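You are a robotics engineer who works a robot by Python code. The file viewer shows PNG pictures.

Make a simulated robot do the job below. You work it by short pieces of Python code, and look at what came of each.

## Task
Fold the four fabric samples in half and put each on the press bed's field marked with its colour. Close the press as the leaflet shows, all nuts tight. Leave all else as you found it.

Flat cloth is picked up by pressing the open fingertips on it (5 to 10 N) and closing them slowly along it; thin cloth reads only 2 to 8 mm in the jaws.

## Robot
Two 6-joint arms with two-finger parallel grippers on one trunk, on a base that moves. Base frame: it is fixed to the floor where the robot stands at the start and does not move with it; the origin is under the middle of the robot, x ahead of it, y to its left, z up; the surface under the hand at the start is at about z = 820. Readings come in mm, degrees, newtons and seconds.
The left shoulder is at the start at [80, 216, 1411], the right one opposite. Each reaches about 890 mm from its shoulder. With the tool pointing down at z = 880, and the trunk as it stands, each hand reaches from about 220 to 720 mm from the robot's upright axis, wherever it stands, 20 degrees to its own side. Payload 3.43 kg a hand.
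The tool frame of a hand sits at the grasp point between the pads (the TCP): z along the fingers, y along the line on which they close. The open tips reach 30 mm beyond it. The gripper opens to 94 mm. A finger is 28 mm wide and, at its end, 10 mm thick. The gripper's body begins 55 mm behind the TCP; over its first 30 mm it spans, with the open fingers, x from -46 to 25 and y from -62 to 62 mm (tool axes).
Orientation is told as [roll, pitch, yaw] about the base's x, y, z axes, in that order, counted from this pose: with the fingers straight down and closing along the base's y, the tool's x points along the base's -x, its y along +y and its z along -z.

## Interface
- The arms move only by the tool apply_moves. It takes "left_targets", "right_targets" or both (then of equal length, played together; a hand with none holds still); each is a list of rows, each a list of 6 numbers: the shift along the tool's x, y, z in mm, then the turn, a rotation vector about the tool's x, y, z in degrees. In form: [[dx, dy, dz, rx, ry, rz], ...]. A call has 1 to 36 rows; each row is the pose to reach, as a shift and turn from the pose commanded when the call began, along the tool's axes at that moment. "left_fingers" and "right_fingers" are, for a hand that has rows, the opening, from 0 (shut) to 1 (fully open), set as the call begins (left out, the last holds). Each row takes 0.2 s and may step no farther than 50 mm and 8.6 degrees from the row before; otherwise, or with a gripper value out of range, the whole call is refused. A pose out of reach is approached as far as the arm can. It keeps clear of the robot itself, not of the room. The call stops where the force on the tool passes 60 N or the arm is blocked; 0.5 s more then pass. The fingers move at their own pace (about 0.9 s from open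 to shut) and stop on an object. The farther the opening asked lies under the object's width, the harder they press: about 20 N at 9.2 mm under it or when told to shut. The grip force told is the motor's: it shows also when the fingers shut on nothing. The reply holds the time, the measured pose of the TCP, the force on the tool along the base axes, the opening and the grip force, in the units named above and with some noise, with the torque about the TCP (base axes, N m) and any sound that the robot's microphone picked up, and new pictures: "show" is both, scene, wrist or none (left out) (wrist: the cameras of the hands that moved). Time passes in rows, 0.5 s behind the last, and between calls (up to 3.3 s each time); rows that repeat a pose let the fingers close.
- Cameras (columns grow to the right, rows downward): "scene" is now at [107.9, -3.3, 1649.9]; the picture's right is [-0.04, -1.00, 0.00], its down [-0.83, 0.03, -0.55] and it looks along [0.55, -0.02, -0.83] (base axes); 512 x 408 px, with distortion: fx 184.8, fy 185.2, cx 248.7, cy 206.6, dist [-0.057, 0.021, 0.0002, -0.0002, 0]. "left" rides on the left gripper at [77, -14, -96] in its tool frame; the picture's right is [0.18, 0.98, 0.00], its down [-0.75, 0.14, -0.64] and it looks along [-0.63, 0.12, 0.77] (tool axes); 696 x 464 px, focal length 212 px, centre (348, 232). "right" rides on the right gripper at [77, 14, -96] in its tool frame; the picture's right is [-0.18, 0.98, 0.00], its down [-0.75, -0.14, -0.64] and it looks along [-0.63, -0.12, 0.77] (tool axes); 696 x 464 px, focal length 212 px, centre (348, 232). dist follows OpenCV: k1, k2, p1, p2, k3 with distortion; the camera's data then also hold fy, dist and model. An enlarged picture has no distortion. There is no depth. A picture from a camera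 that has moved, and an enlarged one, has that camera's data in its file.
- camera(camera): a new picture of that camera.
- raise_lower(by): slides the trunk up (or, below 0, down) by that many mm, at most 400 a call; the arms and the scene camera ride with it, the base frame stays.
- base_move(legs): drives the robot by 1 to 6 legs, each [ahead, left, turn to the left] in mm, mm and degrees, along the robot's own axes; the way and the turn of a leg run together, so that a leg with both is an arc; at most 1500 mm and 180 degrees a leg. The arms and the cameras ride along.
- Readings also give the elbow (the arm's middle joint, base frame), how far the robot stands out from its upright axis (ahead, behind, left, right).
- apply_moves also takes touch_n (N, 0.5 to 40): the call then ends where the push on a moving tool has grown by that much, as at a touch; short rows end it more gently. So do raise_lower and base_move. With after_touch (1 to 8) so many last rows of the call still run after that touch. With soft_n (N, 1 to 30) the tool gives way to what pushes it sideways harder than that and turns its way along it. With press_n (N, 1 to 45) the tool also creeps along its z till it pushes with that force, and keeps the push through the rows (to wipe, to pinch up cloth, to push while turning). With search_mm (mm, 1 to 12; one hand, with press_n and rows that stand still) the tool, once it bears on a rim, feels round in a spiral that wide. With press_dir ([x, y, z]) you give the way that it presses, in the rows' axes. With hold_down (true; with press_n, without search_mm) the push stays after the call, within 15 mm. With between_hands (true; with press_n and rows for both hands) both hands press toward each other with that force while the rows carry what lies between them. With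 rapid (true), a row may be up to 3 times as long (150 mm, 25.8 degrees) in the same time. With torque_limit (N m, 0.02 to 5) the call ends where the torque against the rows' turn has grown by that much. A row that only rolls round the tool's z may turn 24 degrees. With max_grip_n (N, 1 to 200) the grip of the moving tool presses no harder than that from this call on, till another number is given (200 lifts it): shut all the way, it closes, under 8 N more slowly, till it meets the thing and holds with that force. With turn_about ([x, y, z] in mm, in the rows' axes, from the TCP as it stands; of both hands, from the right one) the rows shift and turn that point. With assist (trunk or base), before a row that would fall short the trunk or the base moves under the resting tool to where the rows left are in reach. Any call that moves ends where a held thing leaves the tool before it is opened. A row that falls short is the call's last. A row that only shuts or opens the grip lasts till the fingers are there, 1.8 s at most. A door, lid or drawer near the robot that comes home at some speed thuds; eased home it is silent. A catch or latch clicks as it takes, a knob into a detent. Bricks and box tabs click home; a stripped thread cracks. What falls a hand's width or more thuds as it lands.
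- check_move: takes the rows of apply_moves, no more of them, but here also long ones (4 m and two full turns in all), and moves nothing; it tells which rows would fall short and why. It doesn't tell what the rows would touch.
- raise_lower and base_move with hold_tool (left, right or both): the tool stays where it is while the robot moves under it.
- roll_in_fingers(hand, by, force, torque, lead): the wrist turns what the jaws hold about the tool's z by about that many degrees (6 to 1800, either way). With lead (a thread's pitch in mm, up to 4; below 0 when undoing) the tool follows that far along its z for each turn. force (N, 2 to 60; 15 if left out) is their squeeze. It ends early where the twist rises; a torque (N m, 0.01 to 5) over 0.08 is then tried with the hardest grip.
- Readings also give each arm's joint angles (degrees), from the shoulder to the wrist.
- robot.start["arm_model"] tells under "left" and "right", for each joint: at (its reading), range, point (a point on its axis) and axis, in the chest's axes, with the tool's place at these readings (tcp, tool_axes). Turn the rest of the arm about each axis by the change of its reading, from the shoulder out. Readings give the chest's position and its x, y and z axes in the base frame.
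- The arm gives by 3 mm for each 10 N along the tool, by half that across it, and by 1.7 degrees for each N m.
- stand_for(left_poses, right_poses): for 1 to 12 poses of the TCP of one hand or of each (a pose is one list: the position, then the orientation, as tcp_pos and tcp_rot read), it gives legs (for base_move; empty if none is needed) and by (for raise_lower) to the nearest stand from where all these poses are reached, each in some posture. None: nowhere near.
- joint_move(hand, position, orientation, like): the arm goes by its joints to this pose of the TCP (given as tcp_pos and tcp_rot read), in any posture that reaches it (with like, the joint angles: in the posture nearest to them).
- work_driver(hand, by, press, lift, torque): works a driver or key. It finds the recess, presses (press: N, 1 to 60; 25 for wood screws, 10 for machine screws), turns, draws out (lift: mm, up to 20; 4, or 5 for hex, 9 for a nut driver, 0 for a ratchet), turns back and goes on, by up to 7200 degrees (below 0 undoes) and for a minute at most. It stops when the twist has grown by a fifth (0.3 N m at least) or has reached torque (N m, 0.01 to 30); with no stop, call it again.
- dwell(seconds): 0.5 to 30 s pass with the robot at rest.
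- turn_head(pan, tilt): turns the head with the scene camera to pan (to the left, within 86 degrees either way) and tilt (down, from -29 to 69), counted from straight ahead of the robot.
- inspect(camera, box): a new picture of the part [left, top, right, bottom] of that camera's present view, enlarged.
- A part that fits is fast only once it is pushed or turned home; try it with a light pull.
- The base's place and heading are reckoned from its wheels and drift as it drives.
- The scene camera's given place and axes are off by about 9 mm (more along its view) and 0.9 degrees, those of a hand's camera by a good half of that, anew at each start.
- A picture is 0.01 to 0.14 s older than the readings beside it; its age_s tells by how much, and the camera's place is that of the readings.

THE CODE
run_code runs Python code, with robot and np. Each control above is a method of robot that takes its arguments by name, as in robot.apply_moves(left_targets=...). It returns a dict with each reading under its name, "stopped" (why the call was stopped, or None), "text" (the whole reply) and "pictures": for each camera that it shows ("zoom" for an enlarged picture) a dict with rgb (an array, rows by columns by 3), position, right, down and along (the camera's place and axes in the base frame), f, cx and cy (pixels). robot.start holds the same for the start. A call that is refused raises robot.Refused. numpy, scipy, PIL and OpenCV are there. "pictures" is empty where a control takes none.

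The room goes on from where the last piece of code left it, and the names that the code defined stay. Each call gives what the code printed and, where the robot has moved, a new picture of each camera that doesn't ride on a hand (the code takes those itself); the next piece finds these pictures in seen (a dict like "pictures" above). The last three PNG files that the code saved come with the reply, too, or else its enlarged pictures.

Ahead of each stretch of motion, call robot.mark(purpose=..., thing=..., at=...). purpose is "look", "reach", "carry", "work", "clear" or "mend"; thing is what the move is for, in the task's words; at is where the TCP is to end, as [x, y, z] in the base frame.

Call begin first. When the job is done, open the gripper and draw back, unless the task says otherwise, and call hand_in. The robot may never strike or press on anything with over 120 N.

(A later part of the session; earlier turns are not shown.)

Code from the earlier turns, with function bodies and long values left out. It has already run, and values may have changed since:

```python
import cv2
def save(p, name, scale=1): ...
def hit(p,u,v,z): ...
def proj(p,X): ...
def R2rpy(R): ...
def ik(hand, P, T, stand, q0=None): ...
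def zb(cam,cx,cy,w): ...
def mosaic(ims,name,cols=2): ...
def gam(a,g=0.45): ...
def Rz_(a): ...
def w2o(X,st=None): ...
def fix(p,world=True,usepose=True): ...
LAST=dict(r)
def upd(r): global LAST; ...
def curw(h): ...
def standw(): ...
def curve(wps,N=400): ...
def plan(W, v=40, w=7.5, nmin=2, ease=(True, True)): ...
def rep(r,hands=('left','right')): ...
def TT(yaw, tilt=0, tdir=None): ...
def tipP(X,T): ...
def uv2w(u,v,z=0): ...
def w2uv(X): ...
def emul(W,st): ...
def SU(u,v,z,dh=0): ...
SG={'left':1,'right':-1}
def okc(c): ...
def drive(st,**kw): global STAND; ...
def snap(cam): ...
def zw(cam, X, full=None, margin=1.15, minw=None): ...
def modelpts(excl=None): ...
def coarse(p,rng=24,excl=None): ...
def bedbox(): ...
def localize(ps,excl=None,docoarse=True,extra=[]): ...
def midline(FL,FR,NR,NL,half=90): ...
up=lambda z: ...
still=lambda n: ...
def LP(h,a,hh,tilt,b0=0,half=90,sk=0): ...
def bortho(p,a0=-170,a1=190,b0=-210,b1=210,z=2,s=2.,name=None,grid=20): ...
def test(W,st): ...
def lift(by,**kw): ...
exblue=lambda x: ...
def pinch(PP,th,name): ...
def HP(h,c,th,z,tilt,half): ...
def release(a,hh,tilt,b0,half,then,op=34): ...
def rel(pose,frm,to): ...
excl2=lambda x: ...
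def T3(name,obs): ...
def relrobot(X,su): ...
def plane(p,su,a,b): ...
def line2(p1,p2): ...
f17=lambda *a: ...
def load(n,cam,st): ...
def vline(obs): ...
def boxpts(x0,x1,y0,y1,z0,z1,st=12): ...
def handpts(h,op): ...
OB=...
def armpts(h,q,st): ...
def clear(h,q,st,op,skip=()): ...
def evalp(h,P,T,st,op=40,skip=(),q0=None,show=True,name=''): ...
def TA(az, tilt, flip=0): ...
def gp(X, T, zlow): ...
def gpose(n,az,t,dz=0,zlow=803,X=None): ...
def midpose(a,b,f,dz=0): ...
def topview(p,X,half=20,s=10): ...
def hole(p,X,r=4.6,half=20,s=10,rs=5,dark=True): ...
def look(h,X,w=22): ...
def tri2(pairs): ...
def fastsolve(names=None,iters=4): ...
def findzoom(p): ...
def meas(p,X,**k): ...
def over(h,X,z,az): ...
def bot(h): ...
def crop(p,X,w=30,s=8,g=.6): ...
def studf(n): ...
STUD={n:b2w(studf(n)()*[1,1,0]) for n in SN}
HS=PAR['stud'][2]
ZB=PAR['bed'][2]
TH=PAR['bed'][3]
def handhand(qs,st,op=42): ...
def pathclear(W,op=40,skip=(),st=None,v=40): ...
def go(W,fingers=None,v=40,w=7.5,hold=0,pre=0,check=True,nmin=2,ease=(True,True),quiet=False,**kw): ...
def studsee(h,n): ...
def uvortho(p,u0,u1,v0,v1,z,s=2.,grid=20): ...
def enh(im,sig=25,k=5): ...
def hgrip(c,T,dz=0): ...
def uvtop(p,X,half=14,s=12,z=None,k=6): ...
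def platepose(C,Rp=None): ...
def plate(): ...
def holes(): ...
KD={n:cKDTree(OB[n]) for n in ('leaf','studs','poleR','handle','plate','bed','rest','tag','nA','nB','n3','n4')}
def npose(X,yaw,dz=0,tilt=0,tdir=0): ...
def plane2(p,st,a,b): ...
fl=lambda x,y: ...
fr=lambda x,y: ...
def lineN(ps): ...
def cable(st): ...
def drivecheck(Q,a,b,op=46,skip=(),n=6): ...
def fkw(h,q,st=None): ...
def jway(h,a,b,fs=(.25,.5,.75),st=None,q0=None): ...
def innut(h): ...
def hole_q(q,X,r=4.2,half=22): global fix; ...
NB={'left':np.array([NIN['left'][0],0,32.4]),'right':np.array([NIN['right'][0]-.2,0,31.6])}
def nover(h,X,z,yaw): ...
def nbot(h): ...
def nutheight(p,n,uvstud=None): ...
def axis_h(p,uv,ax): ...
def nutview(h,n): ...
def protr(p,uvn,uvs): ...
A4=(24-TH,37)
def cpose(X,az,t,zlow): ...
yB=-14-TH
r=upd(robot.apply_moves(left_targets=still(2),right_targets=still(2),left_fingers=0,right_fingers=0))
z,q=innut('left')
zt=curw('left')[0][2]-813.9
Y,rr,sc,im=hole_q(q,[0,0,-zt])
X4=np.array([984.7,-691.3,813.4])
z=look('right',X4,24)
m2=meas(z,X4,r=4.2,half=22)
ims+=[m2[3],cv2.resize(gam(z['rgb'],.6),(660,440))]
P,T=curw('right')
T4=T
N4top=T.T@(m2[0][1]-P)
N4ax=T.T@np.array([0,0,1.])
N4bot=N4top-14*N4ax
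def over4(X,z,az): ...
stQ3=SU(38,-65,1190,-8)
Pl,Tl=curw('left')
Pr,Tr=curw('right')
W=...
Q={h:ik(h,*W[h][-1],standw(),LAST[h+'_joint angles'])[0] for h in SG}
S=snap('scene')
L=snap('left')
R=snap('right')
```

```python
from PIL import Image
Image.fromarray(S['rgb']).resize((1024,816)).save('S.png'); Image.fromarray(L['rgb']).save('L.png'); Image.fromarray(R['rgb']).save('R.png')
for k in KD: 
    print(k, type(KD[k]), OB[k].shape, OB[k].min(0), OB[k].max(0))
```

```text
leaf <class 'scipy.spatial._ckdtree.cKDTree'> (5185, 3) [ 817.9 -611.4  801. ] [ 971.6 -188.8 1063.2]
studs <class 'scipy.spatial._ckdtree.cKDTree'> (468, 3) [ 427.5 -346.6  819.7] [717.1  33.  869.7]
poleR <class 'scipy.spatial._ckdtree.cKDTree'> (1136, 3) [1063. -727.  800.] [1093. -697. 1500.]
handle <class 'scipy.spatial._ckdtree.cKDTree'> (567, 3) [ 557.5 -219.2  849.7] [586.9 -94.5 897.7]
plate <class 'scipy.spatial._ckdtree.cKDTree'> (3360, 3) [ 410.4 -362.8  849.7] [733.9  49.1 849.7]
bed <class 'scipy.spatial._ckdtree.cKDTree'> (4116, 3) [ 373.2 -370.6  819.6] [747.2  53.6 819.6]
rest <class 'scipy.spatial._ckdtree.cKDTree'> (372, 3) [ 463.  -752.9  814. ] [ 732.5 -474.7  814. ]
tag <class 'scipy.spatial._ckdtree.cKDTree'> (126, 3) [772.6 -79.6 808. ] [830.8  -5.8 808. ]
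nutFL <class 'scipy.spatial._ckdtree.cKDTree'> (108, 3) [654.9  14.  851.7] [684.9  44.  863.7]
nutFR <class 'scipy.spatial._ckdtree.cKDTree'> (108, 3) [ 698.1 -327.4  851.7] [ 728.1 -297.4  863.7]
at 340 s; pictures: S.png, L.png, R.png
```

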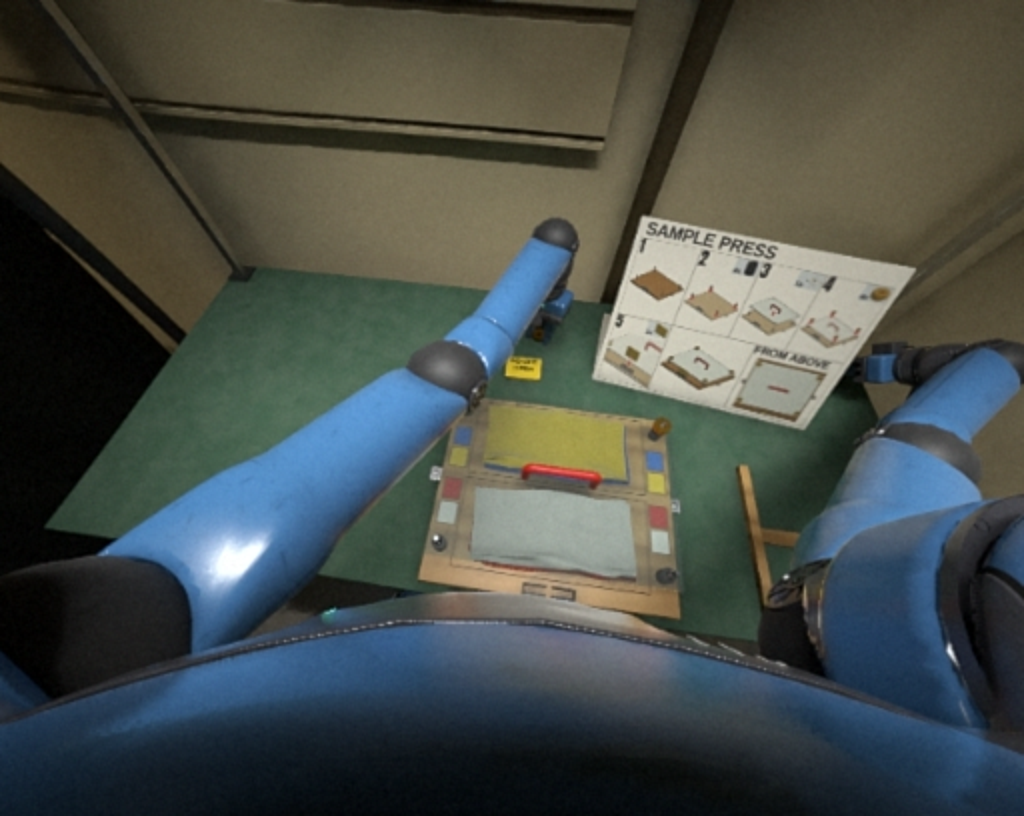

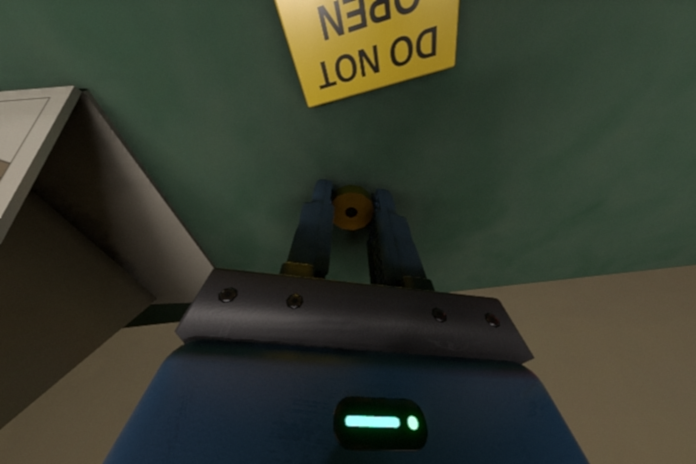

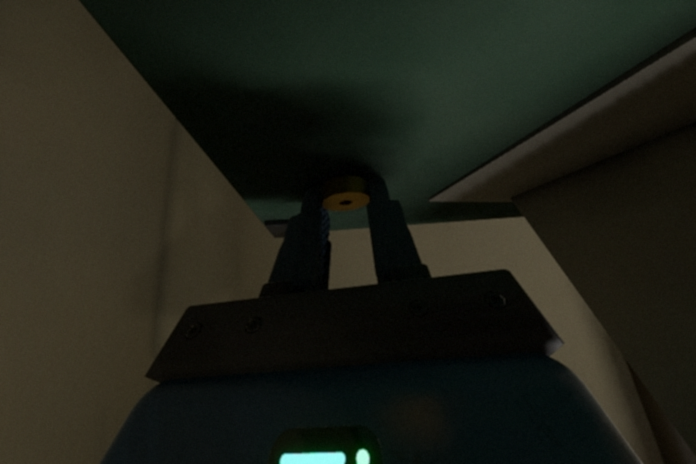

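```python
np.set_printoptions(precision=2,suppress=True)
Pl,Tl=curw('left'); Pr,Tr=curw('right')
print(W)
for z in (1190,1380,1400,1420): print(z,cable(standw()[:3]+(z,)))
```

```text
{'left': [(array([897.42, -59.23, 861.9 ]), array([[-0.97,  0.25, -0.  ],
       [ 0.25,  0.97,  0.  ],
       [ 0.  ,  0.  , -1.  ]])), (array([876.33, -51.82, 901.9 ]), array([[-0.96,  0.24,  0.14],
       [ 0.24,  0.97, -0.03],
       [-0.14,  0.  , -0.99]])), (array([849.64, -40.08, 939.9 ]), array([[-0.93,  0.24,  0.29],
       [ 0.23,  0.97, -0.06],
       [-0.29,  0.01, -0.96]]))], 'right': [(array([ 970.84, -696.45,  860.5 ]), array([[-0.73, -0.41,  0.55],
       [-0.33,  0.91,  0.24],
       [-0.6 , -0.  , -0.8 ]])), (array([ 900., -702.,  905.]), array([[-0.73, -0.41,  0.55],
       [-0.33,  0.91,  0.24],
       [-0.6 , -0.  , -0.8 ]])), (array([ 760., -660.,  935.]), array([[-0.78, -0.24,  0.58],
       [-0.2 ,  0.97,  0.14],
       [-0.6 , -0.  , -0.8 ]]))]}
1190 (45, 320)
1380 (19, 320)
1400 (16, 320)
1420 (14, 320)
at 340 s; pictures: none, as the robot has not moved
```

```python
W1={'left':W['left'],'right':[W['right'][0],(np.array([938.,-699,888]),Tr),(np.array([895.,-700,915]),Tr)]}
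pathclear(W1,op=30)
s0=standw(); s1=s0[:3]+(1410.,); stQ3=SU(36,-65,1410,-8)
Q={h:ik(h,*W1[h][-1],s0,LAST[h+'_joint angles'])[0] for h in SG}
drivecheck(Q,s0,s1,op=30); drivecheck(Q,s1,stQ3,op=30)
for h in SG:
    P,T,C=armpts(h,Q[h],stQ3); print(h,P,w2uv(P),'elbow uv',w2uv(C[11,:3]),'wrist',w2uv(C[29,:3]))
print(cable(stQ3))
for az in (0,15,30):
    for z in (ZB+HS+30,ZB+HS-19):
        evalp('right',*over4(STUD['NR'],z,TH+az),stQ3,op=30,skip=('studs','plate'),name='NR az%d'%az)
for z in (ZB+HS+30,ZB+HS-19): evalp('left',*nover('left',STUD['NL'],z,-30),stQ3,op=30,skip=('studs','plate'),name='NL')
print(A4,R2rpy(T4),R2rpy(Tr),N4bot,N4top)
```

```text
left 5 [('plate', (47, 4)), ('tag', (48, 0)), ('leaf', (64, 0)), ('studs', (77, 4))] [ -29.   44.    0.   87.   -0. -114.   -0.]
right 5 [('leaf', (37, 2)), ('table', (49, 0)), ('poleR', (51, 0)), ('rest', (101, 2))] [  62.   47.    0.   69.   35. -100.  -60.]
hand-hand (269, 0)
 drive left [('plate', (47, np.float64(0.0))), ('studs', (77, np.float64(0.0))), ('bed', (77, np.float64(0.0))), ('handle', (87, np.float64(0.0)))]
 drive right [('leaf', (53, np.float64(0.2))), ('rest', (102, np.float64(0.0))), ('table', (115, np.float64(0.0))), ('poleR', (131, np.float64(0.0)))]
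 drive left [('back', (163, np.float64(0.0))), ('leaf', (175, np.float64(0.0))), ('handle', (235, np.float64(1.0))), ('studs', (247, np.float64(0.6)))]
 drive right [('leaf', (96, np.float64(0.0))), ('poleR', (131, np.float64(0.0))), ('back', (229, np.float64(0.0))), ('rest', (288, np.float64(0.4)))]
left [ 649.   -141.23 1159.5 ] [ 626.13 -221.59 1159.5 ] elbow uv [ 366.98  -28.7  1174.02] wrist [ 577.67 -186.34 1355.54]
right [ 511.25 -788.21 1134.6 ] [ 408.25 -846.16 1134.6 ] elbow uv [ 183.57 -564.15 1192.11] wrist [ 285.48 -847.78 1298.77]
(196, 348)
NR az0 right [ 23. -17.   0. 121.  22. -75. -38.] err 0.0 [('bed', 80), ('handle', 128), ('rest', 160)]
NR az0 right [ 23. -17.   0. 113.  24. -67. -42.] err 0.0 [('bed', 31), ('table', 113), ('handle', 127)]
NR az15 right [ 28. -13.   0. 118.  31. -84. -56.] err 0.0 [('bed', 80), ('handle', 132), ('rest', 161)]
NR az15 right [ 28. -13.   0. 110.  31. -77. -60.] err 0.0 [('bed', 31), ('table', 113), ('rest', 126)]
NR az30 right [ 31.  -8.   0. 113.  36. -94. -70.] err 0.0 [('bed', 80), ('handle', 138), ('rest', 158)]
NR az30 right [ 31.  -8.   0. 105.  36. -87. -75.] err 0.0 [('bed', 31), ('table', 113), ('rest', 123)]
NL left [ -26.   -0.    0.  113.    0. -113.    4.] err 0.0 [('bed', 82), ('handle', 137), ('table', 187)]
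NL left [ -26.   -2.    0.  106.    0. -104.    4.] err 0.0 [('bed', 33), ('handle', 108), ('table', 138)]
(np.float64(16.787954019401184), 37) [ -0.2  -36.8   24.27] [ -0.2  -36.8   24.27] [12.66 -0.36 31.87] [ 4.27 -0.4  20.66]
at 340 s; pictures: none, as the robot has not moved
```

```python
a={h:(W1[h][-1][0]+up(s1[3]-s0[3]),W1[h][-1][1]) for h in SG}
b={'left':rel(nover('left',STUD['NL'],ZB+HS+30,-30),stQ3,s1),'right':rel(over4(STUD['NR'],ZB+HS+45,5),stQ3,s1)}
W2={h:jway(h,a[h],b[h],st=s1,q0=Q[h]) for h in SG}
Q2=dict(Q)
for h in SG:
    prev=a[h]
    for p in W2[h]:
        for f in (.5,1):
            q,e,w=evalp(h,*midpose(prev,p,f),s1,op=30,q0=Q2[h],name=str(midpose(prev,p,f)[0].round())); Q2[h]=q
        prev=p
print(handhand(Q2,s1,30))
drivecheck(Q2,s1,stQ3,op=30,n=11)
```

```text
[ 825.  -31. 1122.] left [ -29.   38.    0.   91.   -0. -114.    0.] err 0.0 [('leaf', 183), ('back', 184), ('handle', 232)]
[ 801.  -22. 1085.] left [ -28.   33.    0.   94.   -0. -114.    1.] err 0.0 [('leaf', 192), ('back', 204), ('studs', 207)]
[ 772.  -13. 1053.] left [ -28.   27.    0.   97.   -0. -114.    1.] err 0.0 [('nutFL', 178), ('studs', 179), ('plate', 182)]
[ 742.   -3. 1021.] left [ -28.   22.    0.  100.   -0. -114.    2.] err 0.0 [('studs', 135), ('nutFL', 136), ('plate', 144)]
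[709.   6. 995.] left [ -27.   16.    0.  104.   -0. -114.    3.] err 0.0 [('studs', 98), ('nutFL', 102), ('plate', 114)]
[675.  16. 970.] left [ -27.   11.    0.  107.   -0. -113.    3.] err 0.0 [('studs', 69), ('nutFL', 75), ('plate', 89)]
[638.  25. 950.] left [ -27.    5.    0.  110.   -0. -113.    4.] err 0.0 [('studs', 53), ('nutFL', 57), ('plate', 70)]
[601.  35. 931.] left [ -26.   -0.    0.  113.    0. -113.    4.] err 0.0 [('plate', 52), ('nutFL', 53), ('studs', 60)]
[ 901. -640. 1092.] right [ 57.  39.   0.  77.  33. -98. -56.] err 0.0 [('leaf', 46), ('poleR', 133), ('back', 214)]
[ 908. -580. 1049.] right [ 52.  31.   0.  83.  31. -94. -53.] err 0.0 [('leaf', 6), ('poleR', 151), ('back', 200)]
[ 893. -520. 1018.] right [ 47.  23.   0.  91.  30. -92. -50.] err 0.0 [('leaf', 3), ('studs', 176), ('plate', 189)]
[ 879. -461.  987.] right [ 42.  15.   0.  96.  28. -88. -47.] err 0.0 [('leaf', 1), ('studs', 145), ('plate', 163)]
[ 847. -410.  969.] right [ 38.   7.   0. 104.  26. -86. -44.] err 0.0 [('leaf', 20), ('studs', 128), ('nutFR', 145)]
[ 815. -359.  952.] right [ 32.  -1.   0. 110.  24. -82. -41.] err 0.0 [('leaf', 39), ('nutFR', 99), ('plate', 103)]
[ 772. -322.  950.] right [ 28.  -9.   0. 118.  23. -80. -38.] err 0.0 [('nutFR', 66), ('studs', 69), ('leaf', 75)]
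[ 729. -285.  947.] right [ 22. -17.   0. 124.  20. -76. -34.] err 0.0 [('nutFR', 53), ('studs', 53), ('plate', 65)]
218.63426035973325
 drive left [('studs', (32, np.float64(0.9))), ('plate', (52, np.float64(1.0))), ('nutFL', (53, np.float64(0.0))), ('bed', (82, np.float64(1.0)))]
 drive right [('studs', (45, np.float64(0.1))), ('nutFR', (51, np.float64(0.1))), ('plate', (65, np.float64(1.0))), ('handle', (77, np.float64(0.5)))]
at 340 s; pictures: none, as the robot has not moved
```

```python
W2['right']=[(np.array(p,float),midpose(a['right'],b['right'],f)[1]) for p,f in(([850,-610,1110],.25),([805,-490,1060],.5),([765,-375,1000],.75))]+[b['right']]
Q2=dict(Q)
for h in ['right']:
    prev=a[h]
    for p in W2[h]:
        for f in (.5,1):
            q,e,w=evalp(h,*midpose(prev,p,f),s1,op=30,q0=Q2[h],name=str(midpose(prev,p,f)[0].round())); Q2[h]=q
        prev=p
print(emul({h:[a[h]]+W2[h] for h in SG},s1)['text'])
print(emul({'left':[nover('left',STUD['NL'],ZB+HS+30,-30),nover('left',STUD['NL'],ZB+HS-19,-30)],'right':[over4(STUD['NR'],ZB+HS+45,5),over4(STUD['NR'],ZB+HS-19,5)]},stQ3)['text'])
```

```text
[ 872. -655. 1122.] right [  61.   39.    0.   83.   36. -104.  -56.] err 0.0 [('leaf', 88), ('poleR', 157), ('back', 245)]
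[ 850. -610. 1110.] right [  59.   31.    0.   94.   36. -107.  -53.] err 0.0 [('leaf', 86), ('poleR', 192), ('studs', 226)]
[ 828. -550. 1085.] right [  56.   22.    0.  106.   35. -107.  -50.] err 0.0 [('leaf', 93), ('studs', 175), ('plate', 189)]
[ 805. -490. 1060.] right [  51.   12.    0.  114.   33. -105.  -47.] err 0.0 [('leaf', 100), ('studs', 139), ('plate', 157)]
[ 785. -432. 1030.] right [  45.    3.    0.  120.   30. -100.  -45.] err 0.0 [('leaf', 103), ('studs', 128), ('plate', 145)]
[ 765. -375. 1000.] right [ 38.  -5.   0. 124.  27. -92. -42.] err 0.0 [('leaf', 106), ('nutFR', 111), ('studs', 112)]
[ 747. -330.  974.] right [ 31. -12.   0. 125.  24. -85. -39.] err 0.0 [('studs', 75), ('nutFR', 79), ('plate', 92)]
[ 729. -285.  947.] right [ 22. -17.   0. 124.  20. -76. -34.] err 0.0 [('nutFR', 53), ('studs', 53), ('plate', 65)]
every row is in reach
every row is in reach
at 340 s; pictures: scene
```

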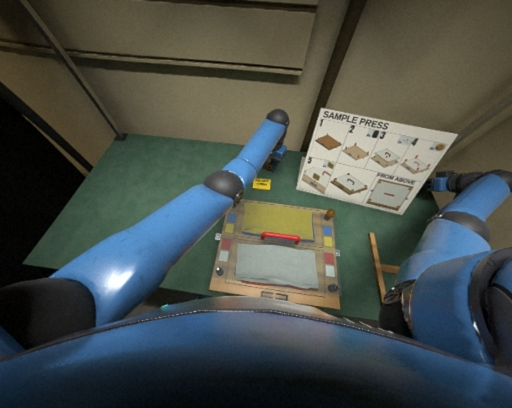

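```python
robot.mark(purpose='carry',thing='the last two nuts',at=list(map(float,w2o(nover('left',STUD['NL'],ZB+HS+30,-30)[0]))))
r=go(W1,v=30)
if not r.get('stopped') and r['left_width']>15 and r['right_width']>15:
    r=lift(220)
S=snap('scene'); R=snap('right'); L=snap('left')
mosaic([gam(L['rgb'],.7),gam(R['rgb'],.6)],'LR.png')
```

```text
left w [849.29 -39.69 939.  ] [  0.3  -16.9  -13.83] F [0.1, 0.5, -1.1] M [0.17, -0.22, 0.08] width 28.2 grip 19.7 q [-28.8, 43.6, 0.0, 87.8, -0.2, -114.4, -0.3]
right w [ 894.8  -700.31  914.3 ] [ -0.2  -36.8   24.17] F [-0.4, 1.7, -0.7] M [-0.39, -0.23, -0.25] width 28.4 grip 19.9 q [62.3, 47.3, 0.0, 68.9, 35.2, -100.3, -59.8]
  > left joints allow a turn about the tool's z of: [170.0, -170.0]
  > right joints allow a turn about the tool's z of: [230.0, -110.0]
  > stops so far: 2
left w [ 850.19  -39.88 1157.9 ] [  0.2  -17.   -13.83] F [0.1, 1.3, 0.7] M [-0.15, 0.03, -0.02] width 28.2 grip 20.3 q [-28.8, 43.5, 0.0, 87.7, -0.2, -114.2, -0.3]
right w [ 895.41 -701.1  1133.6 ] [ -0.2  -36.8   24.17] F [-0.1, 0.3, -0.3] M [-0.24, -0.1, -0.09] width 28.4 grip 19.9 q [62.3, 47.4, 0.0, 68.8, 35.1, -100.2, -59.9]
  > stops so far: 2
chest [237.7, -132.6, 1410.1]
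at 345 s; pictures: scene, LR.png
```

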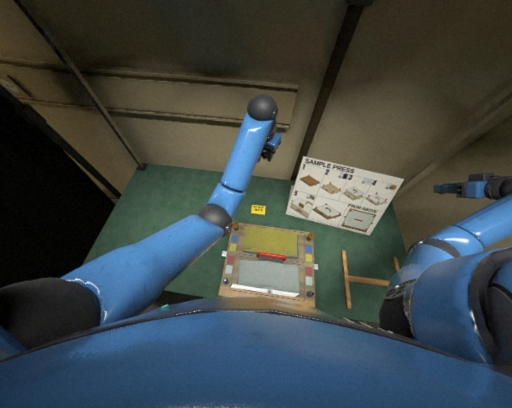

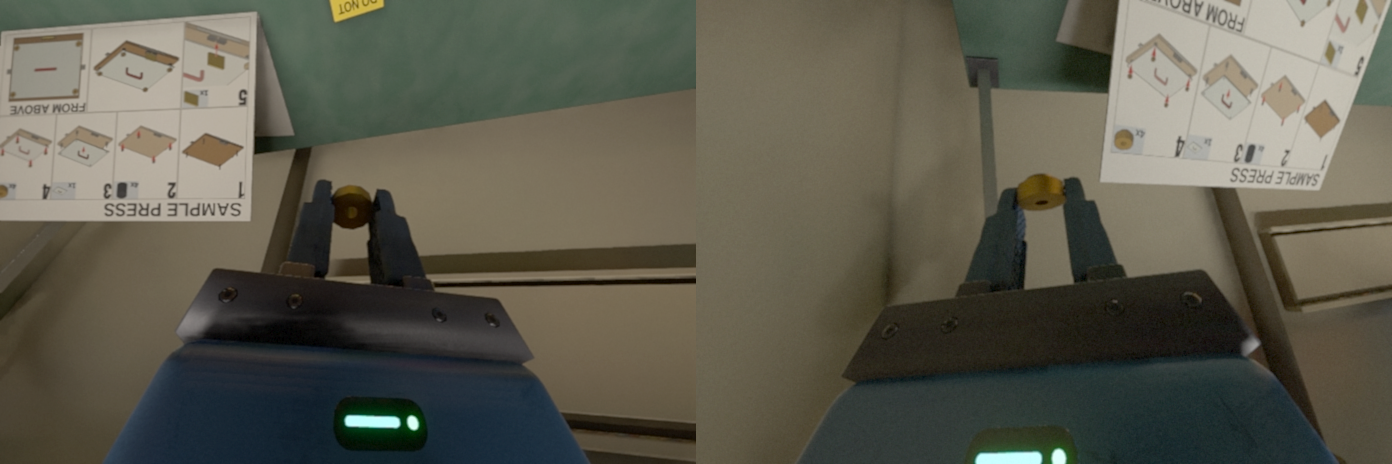

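```python
Pr,Tr=curw('right'); Pl,Tl=curw('left')
zr=look('right',Pr+Tr@N4top,24); zl=look('left',Pl+Tl@np.array([0,0,18.7]),24)
def markpts(p,Xs,g=.7):
    im=np.ascontiguousarray(gam(p['rgb'],g)).copy()
    for u in proj(fix(p,usepose=False),np.array(Xs)): cv2.drawMarker(im,(int(round(u[0])),int(round(u[1]))),(0,255,0),0,8,1)
    return im
def circ(C,ax,r,n=16):
    ax=ax/np.linalg.norm(ax); e1=np.cross(ax,[0.3,1,0.2]); e1/=np.linalg.norm(e1); e2=np.cross(ax,e1)
    return [C+r*(np.cos(t)*e1+np.sin(t)*e2) for t in np.linspace(0,2*np.pi,n,endpoint=False)]
axr=Tr@(N4bot-N4top)
mosaic([markpts(zr,[Pr+Tr@N4top]+circ(Pr+Tr@N4top,axr,15)+circ(Pr+Tr@N4bot,axr,15)),markpts(zl,[Pl+Tl@np.array([-.6,0,18.3])]+circ(Pl+Tl@np.array([-.6,0,18.3]),Tl[:,2],15))],'nuts.png')
TAGc=np.r_[uv2w(790,-143)[:2],808]
Zt=zw('scene',TAGc+boxpts(-50,50,-50,50,-5,5,50),S); save(Zt,'Ztag2.png',2)
Zl5=zb('left',215,65,116); save(Zl5,'Zl5.png',1.5)
```

```text
at 345 s; pictures: nuts.png, Ztag2.png, Zl5.png
```

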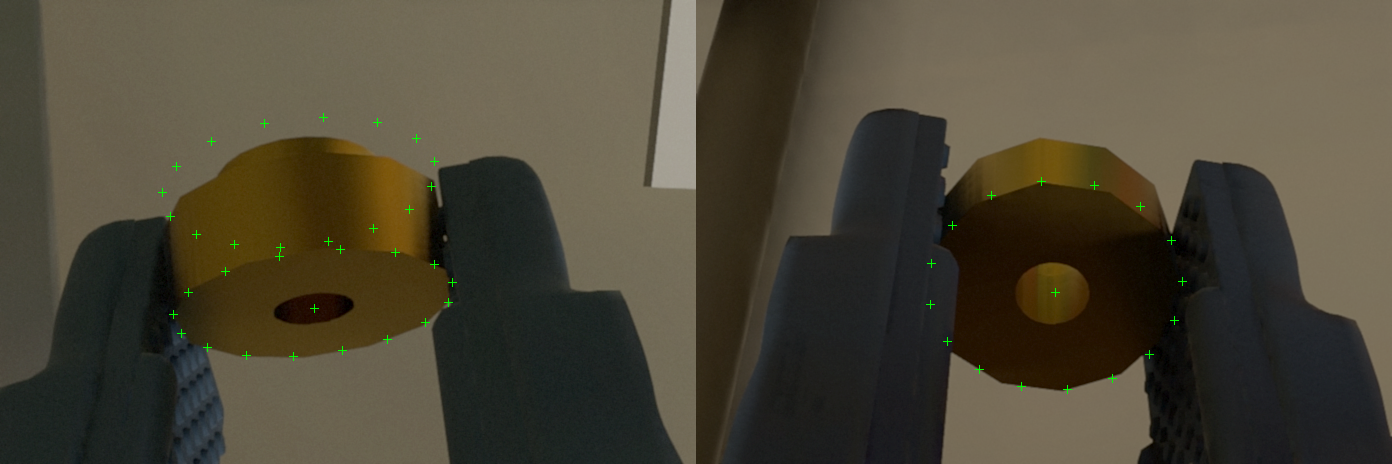

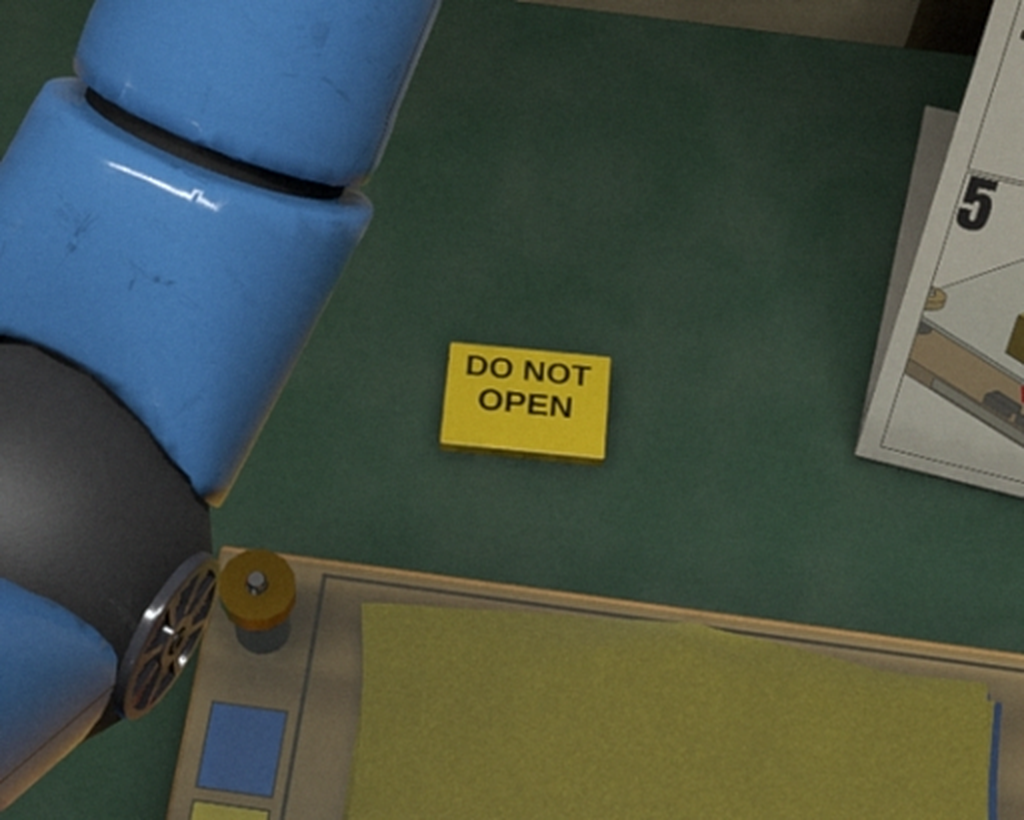

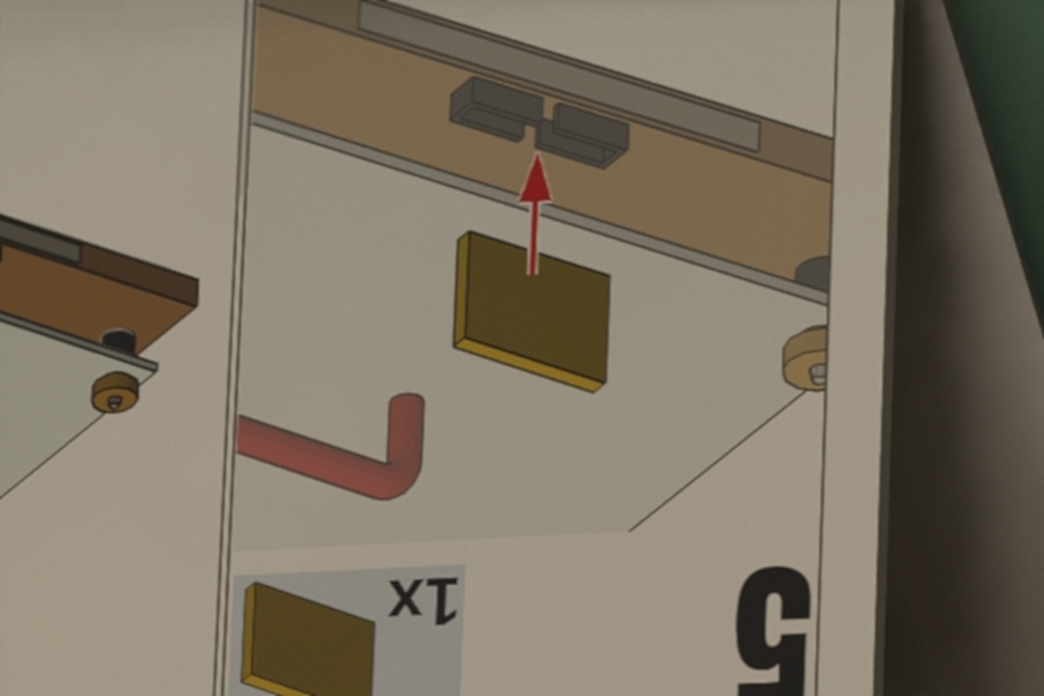

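```python
PT={'Zt':Zt,'S_tag':S}
pathclear(W2,op=30)
r=go(W2,v=45)
if not r.get('stopped'):
    r=drive(stQ3)
S=snap('scene'); Zs=zw('scene',bedbox(),S); localize([Zs],excl=excl2)
save(Zs,'Zs.png',2)
print(standw(),w2uv([*standw()[:2],0])); print('L',nbot('left')-STUD['NL']); Pr,Tr=curw('right'); print('R',Pr+Tr@N4bot-STUD['NR'],R2rpy(Tr))
```

```text
left 14 [('studs', (50, 11)), ('nutFL', (50, 12)), ('plate', (52, 13)), ('bed', (82, 13))] [ -26.   -1.    0.  113.    0. -113.    4.]
right 14 [('studs', (53, 13)), ('nutFR', (53, 13)), ('plate', (65, 13)), ('leaf', (85, 2))] [ 22. -17.   0. 124.  20. -76. -34.]
hand-hand (219, 13)
left w [600.9   35.12 931.8 ] [-0.1  -0.2  -7.03] F [0.3, -1.1, -1.8] M [0.26, 0.1, 0.08] width 28.2 grip 20.6 q [-26.2, -0.6, 0.0, 113.6, 0.1, -112.7, 4.1]
right w [ 728.34 -284.42  949.2 ] [ -0.2  -36.8   28.57] F [-0.2, 0.2, 0.8] M [-0.5, -0.05, -0.06] width 28.4 grip 19.9 q [21.6, -17.1, 0.0, 124.7, 20.5, -76.9, -34.1]
  > left joints allow a turn about the tool's z of: [170.0, -160.0]
  > right joints allow a turn about the tool's z of: [200.0, -130.0]
  > stops so far: 2
left w [430.21  -0.98 932.2 ] [ -0.1   -0.3  -23.03] F [0.1, 0.3, -1.1] M [0.1, -0.04, 0.08] width 28.2 grip 20.0 q [-26.2, -0.6, 0.0, 113.5, 0.1, -112.6, 4.1]
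right w [ 464.11 -343.51  950.  ] [ -0.2  -37.    12.47] F [0.2, 1.2, 0.9] M [-0.43, 0.18, -0.01] width 28.4 grip 19.3 q [21.7, -17.2, 0.0, 124.6, 20.7, -76.7, -34.3]
  > stops so far: 2
stand [  42.76  -59.2    -0.92 1410.1 ] uv [ 34.99 -64.1    0.  ] out [460.0, 410.0, 340.0, 370.0] [36.4, -58.6, -1.5]
coarse (np.float64(36.86500811181481), np.int64(-1), np.int64(-3), np.float64(-0.25))
lines [88] stand [7.32, 11.71, 0.94] rms [0.07]
(np.float64(43.19450712131251), np.float64(-58.4124921093475), np.float64(-0.6568347698195524), 1410.1) [ 35.52 -63.37   0.  ]
L [-0.46  2.42 80.21]
R [ 0.09  3.39 97.24] [ -0.2  -37.    12.74]
at 350 s; pictures: scene, Zs.png
```

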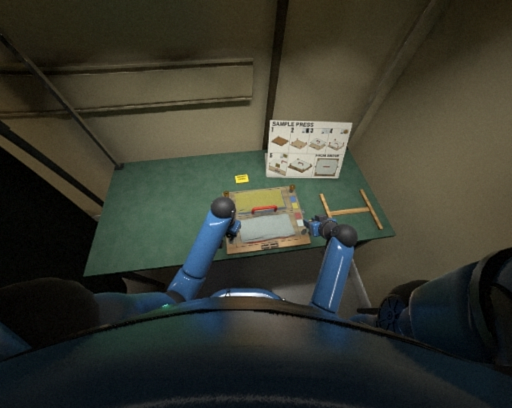

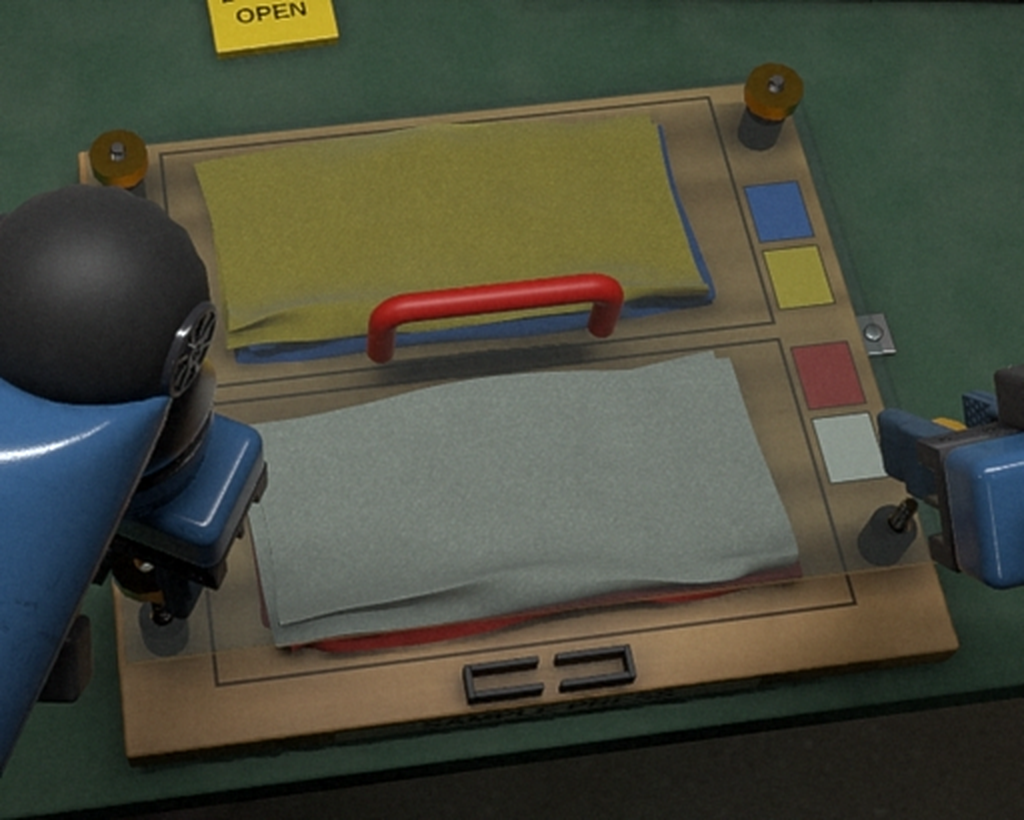

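```python
PT['Zs_Q3']=Zs
zL,(imL,oL)=studsee('left','NL'); zR,(imR,oR)=studsee('right','NR')
print(oL,oR); mosaic([imL,imR],'studs.png')
L=snap('left'); R=snap('right'); mosaic([gam(L['rgb'],.7),gam(R['rgb'],.7)],'LR.png')
```

```text
(309, 199, 5) (309, 209, 5)
at 350 s; pictures: studs.png, LR.png
```

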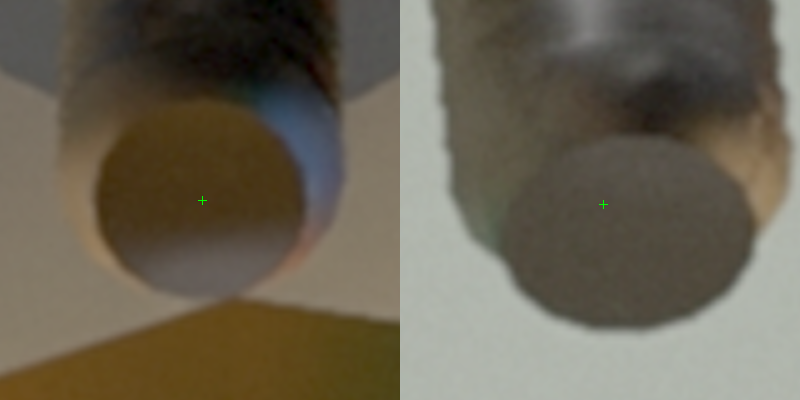

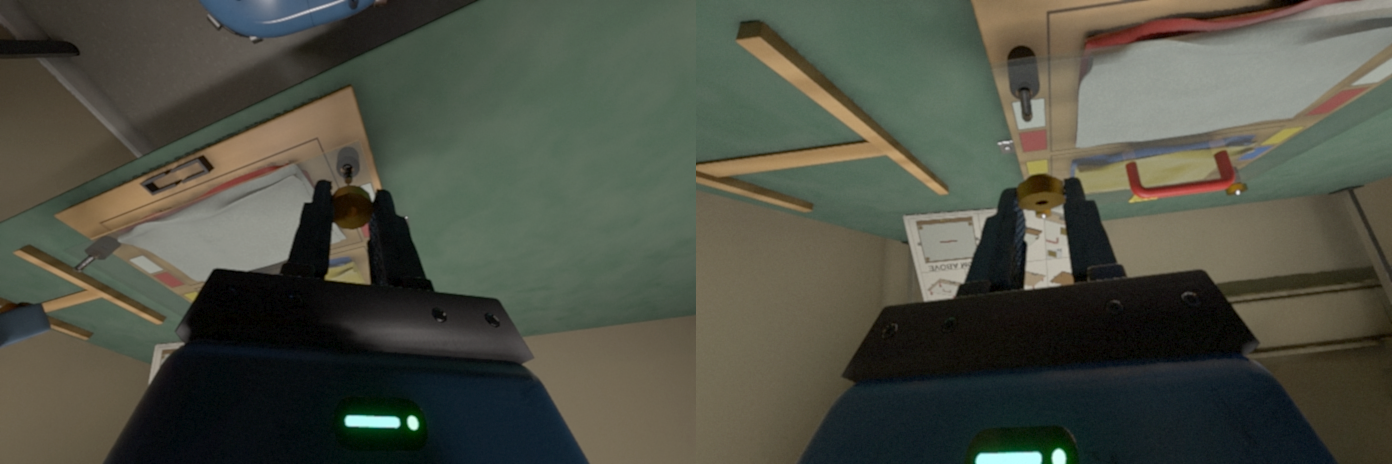

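```python
XL=hit(fix(zL,usepose=False),oL[0]+201/5,oL[1]+198/5,ZB+HS); XR=hit(fix(zR,usepose=False),oR[0]+228/5,oR[1]+232/5,ZB+HS)
print(XL-STUD['NL'],XR-STUD['NR'], np.linalg.norm(XL-XR))
for dz in (-1,0,1): print(dz,hit(fix(zR,usepose=False),oR[0]+228/5,oR[1]+232/5,ZB+HS+dz)-STUD['NR'])
# refine nut-in-hand (right) from the hole centre in the picture
zr=look('right',Pr+Tr@N4top,24); zl=look('left',curw('left')[0]+curw('left')[1]@np.array([0,0,18.7]),24)
Pl,Tl=curw('left'); Pr,Tr=curw('right'); axr=Tr@(N4bot-N4top); print('nut axis',axr/np.linalg.norm(axr))
mosaic([markpts(zr,[Pr+Tr@N4top]+circ(Pr+Tr@N4top,axr,15)+circ(Pr+Tr@N4top,axr,4.2,8)),markpts(zl,[Pl+Tl@np.array([-.6,0,18.3])]+circ(Pl+Tl@np.array([-.6,0,18.3]),Tl[:,2],15)+circ(Pl+Tl@np.array([-.6,0,18.3]),Tl[:,2],4.2,8))],'nuts.png')
```

```text
[-0.09 -0.01 49.26] [ 0.87  0.57 49.26] 343.7238208773892
-1 [ 2.    0.67 48.26]
0 [ 0.87  0.57 49.26]
1 [-0.26  0.47 50.26]
nut axis [ 0.  0. -1.]
at 350 s; pictures: nuts.png
```

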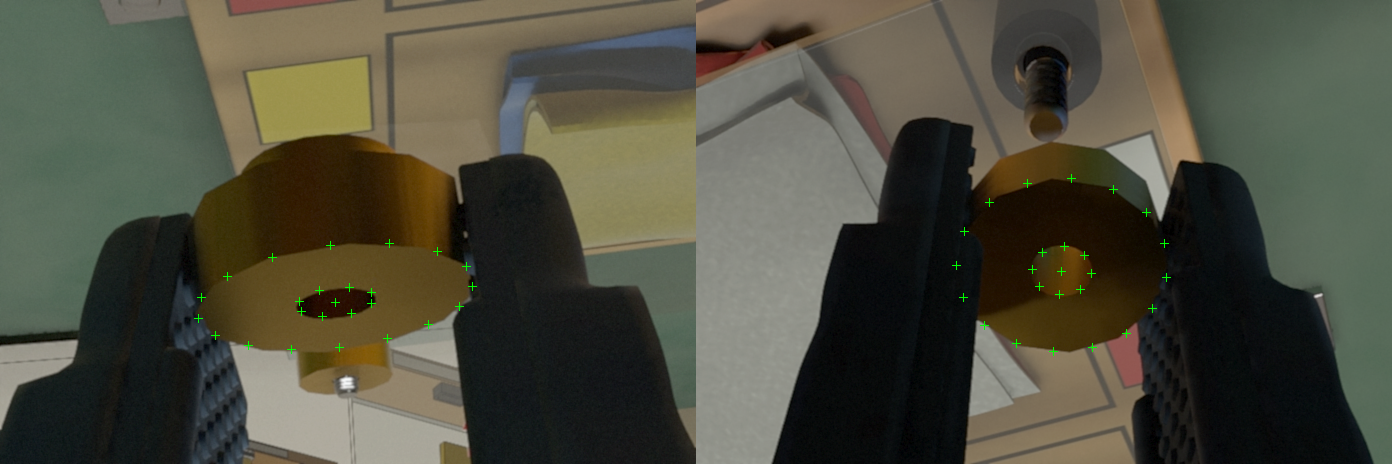

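```python
azR=5; XRm=STUD['NR']+np.array([.5,.5,0])
tg={'left':nover('left',XL,ZB+HS+5,-30),'right':over4(XRm,ZB+HS+5,azR)}
robot.mark(purpose='carry',thing='nuts onto the two near studs',at=list(map(float,w2o(nover('left',XL,ZB+HS-15.5,-30)[0]))))
r=go({h:[tg[h]] for h in SG},v=20)
Pl,Tl=curw('left'); Pr,Tr=curw('right')
print('L',nbot('left')-XL,'R',Pr+Tr@N4bot-XRm)
zR2,(imR,oR)=studsee('right','NR'); print(oR)
zl=look('left',Pl+Tl@np.array([0,0,25]),28); zr=look('right',Pr+Tr@N4bot,28)
mosaic([markpts(zr,[Pr+Tr@N4top]+circ(np.r_[XRm[:2],ZB+HS],up(1),3.2,8)),markpts(zl,[Pl+Tl@np.array([-.6,0,18.3])]+circ(np.r_[XL[:2],ZB+35],up(1),4,8))],'nuts.png')
Image.fromarray(imR).save('studs.png')
```

```text
left w [432.52  -1.84 905.8 ] [ -0.1   -0.2  -22.86] F [0.7, 0.3, -1.0] M [0.02, -0.06, 0.13] width 28.2 grip 19.8 q [-26.6, -1.3, 0.0, 109.5, 0.1, -107.9, 4.5]
right w [ 467.72 -344.31  905.9 ] [ -0.1  -37.    12.74] F [-0.1, 1.0, 1.7] M [-0.4, 0.06, -0.04] width 28.4 grip 20.3 q [22.3, -17.8, 0.0, 117.3, 21.9, -69.5, -37.9]
  > left joints allow a turn about the tool's z of: [170.0, -160.0]
  > right joints allow a turn about the tool's z of: [210.0, -130.0]
  > stops so far: 2
L [ 1.73 -1.02  4.56] R [ 1.44 -0.62 53.14]
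(305, 212, 5)
at 352 s; pictures: scene, nuts.png, studs.png
```

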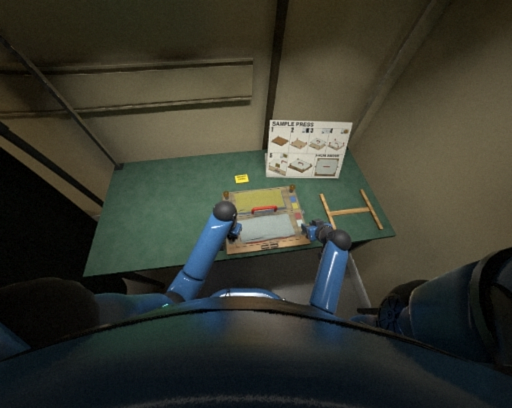

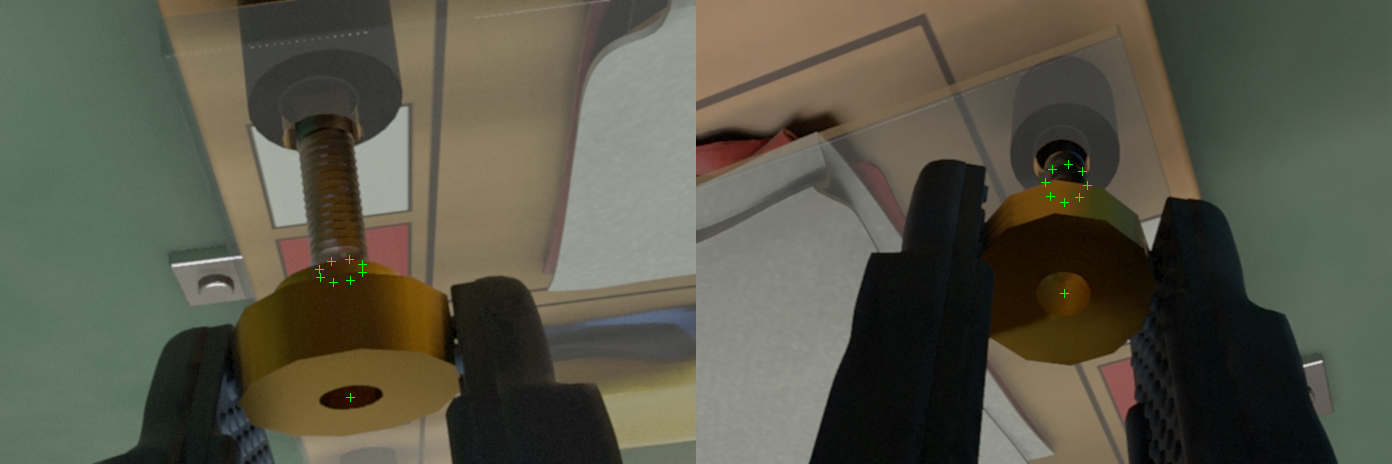

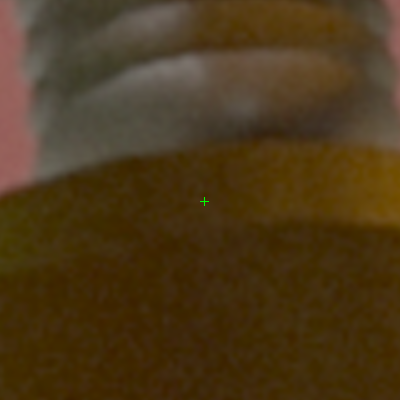

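```python
print(standw())
Wd={'left':[nover('left',XL,ZB+HS+2,-30),nover('left',XL,ZB+HS-1,-30),nover('left',XL,ZB+HS-19,-30)],
    'right':[over4(XRm,ZB+HS+2,azR),over4(XRm,ZB+HS-1,azR),over4(XRm,ZB+HS-18,azR)]}
r=go(Wd,v=2,touch_n=6)
Pl,Tl=curw('left'); Pr,Tr=curw('right')
print('L',nbot('left')-np.r_[XL[:2],ZB],'R',Pr+Tr@N4bot-np.r_[XRm[:2],ZB])
zl=look('left',Pl+Tl@np.array([0,0,25]),28); zr=look('right',Pr+Tr@N4bot,28)
mosaic([markpts(zr,[Pr+Tr@N4top]),markpts(zl,[Pl+Tl@np.array([-.6,0,18.3])])],'nuts.png')
```

```text
(np.float64(45.61052603365428), np.float64(-59.37314429156912), np.float64(-0.651107313154842), 1410.1)
STOPPED: stopped in row 13 (left hand): the force on the tool changed by as much as was asked; the commanded pose now lies on the row's line, as far along as the tool got
left w [430.9   -0.77 885.7 ] [  0.1    0.3  -22.76] F [-0.7, -0.2, 3.6] M [0.1, -0.06, 0.19] width 28.1 grip 19.1 q [-26.7, -1.9, 0.0, 106.5, -0.1, -104.9, 4.5]
right w [ 467.31 -343.52  887.1 ] [  0.   -36.5   12.14] F [1.7, 1.6, 0.1] M [-0.3, 0.0, 0.07] width 28.2 grip 19.4 q [21.9, -17.9, 0.0, 114.3, 21.7, -66.6, -38.1]
  > left joints allow a turn about the tool's z of: [170.0, -160.0]
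  > right joints allow a turn about the tool's z of: [210.0, -130.0]
  > stops so far: 2
  > stopped in row 13 (left hand): the force on the tool changed by as much as was asked; the commanded pose now lies on the row's line, as far along as the tool got
L [-0.1   0.27 33.71] R [ 0.75  0.07 34.26]
at 355 s; pictures: scene, nuts.png
```

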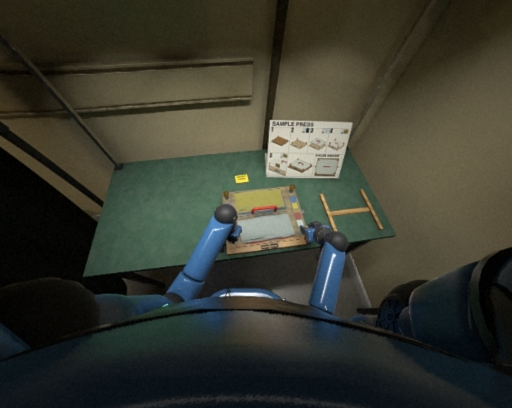

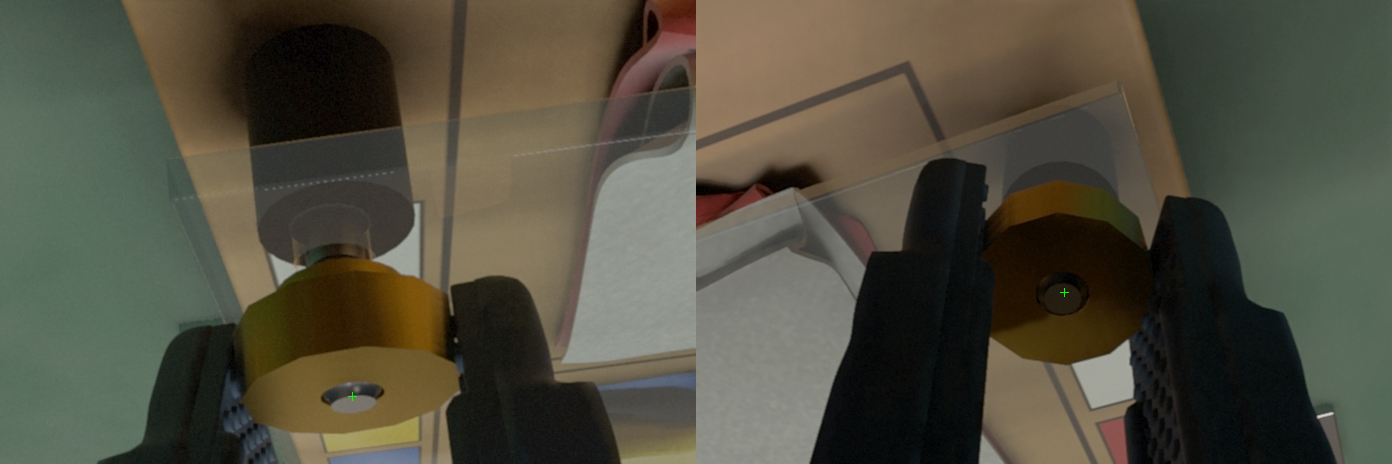

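```python
robot.mark(purpose='work',thing='near left nut: screw it tight',at=list(map(float,w2o(curw('left')[0]-up(3.7)))))
r=upd(robot.roll_in_fingers(hand='left',by=1440,force=15,torque=0.5,lead=1.25)); rep(r)
zn=nutview('left','NL'); Image.fromarray(gam(zn['rgb'],.6)).resize((1392,928),Image.LANCZOS).save('nNL.png')
```

```text
STOPPED: it turns too hard, or the strokes slip, at about 0.40 N m
left w [430.51  -0.98 881.7 ] [0.1  1.   1.44] F [0.2, 0.4, -1.4] M [0.13, 0.03, 0.02] width 43.4 grip 0.1 q [-26.5, -1.7, 0.0, 105.6, 0.4, -104.7, 28.6]
right w [ 466.81 -343.63  887.2 ] [  0.1  -36.4   12.14] F [-0.3, 1.2, 0.4] M [-0.34, 0.0, 0.03] width 27.2 grip 19.7 q [22.0, -18.0, 0.0, 114.3, 21.7, -66.7, -38.1]
  > stops so far: 2
  > fingers rolled: 1091.0
  > strokes: 10
  > stopped: it turns too hard, or the strokes slip, at about 0.40 N m
at 411 s; pictures: scene, nNL.png
```

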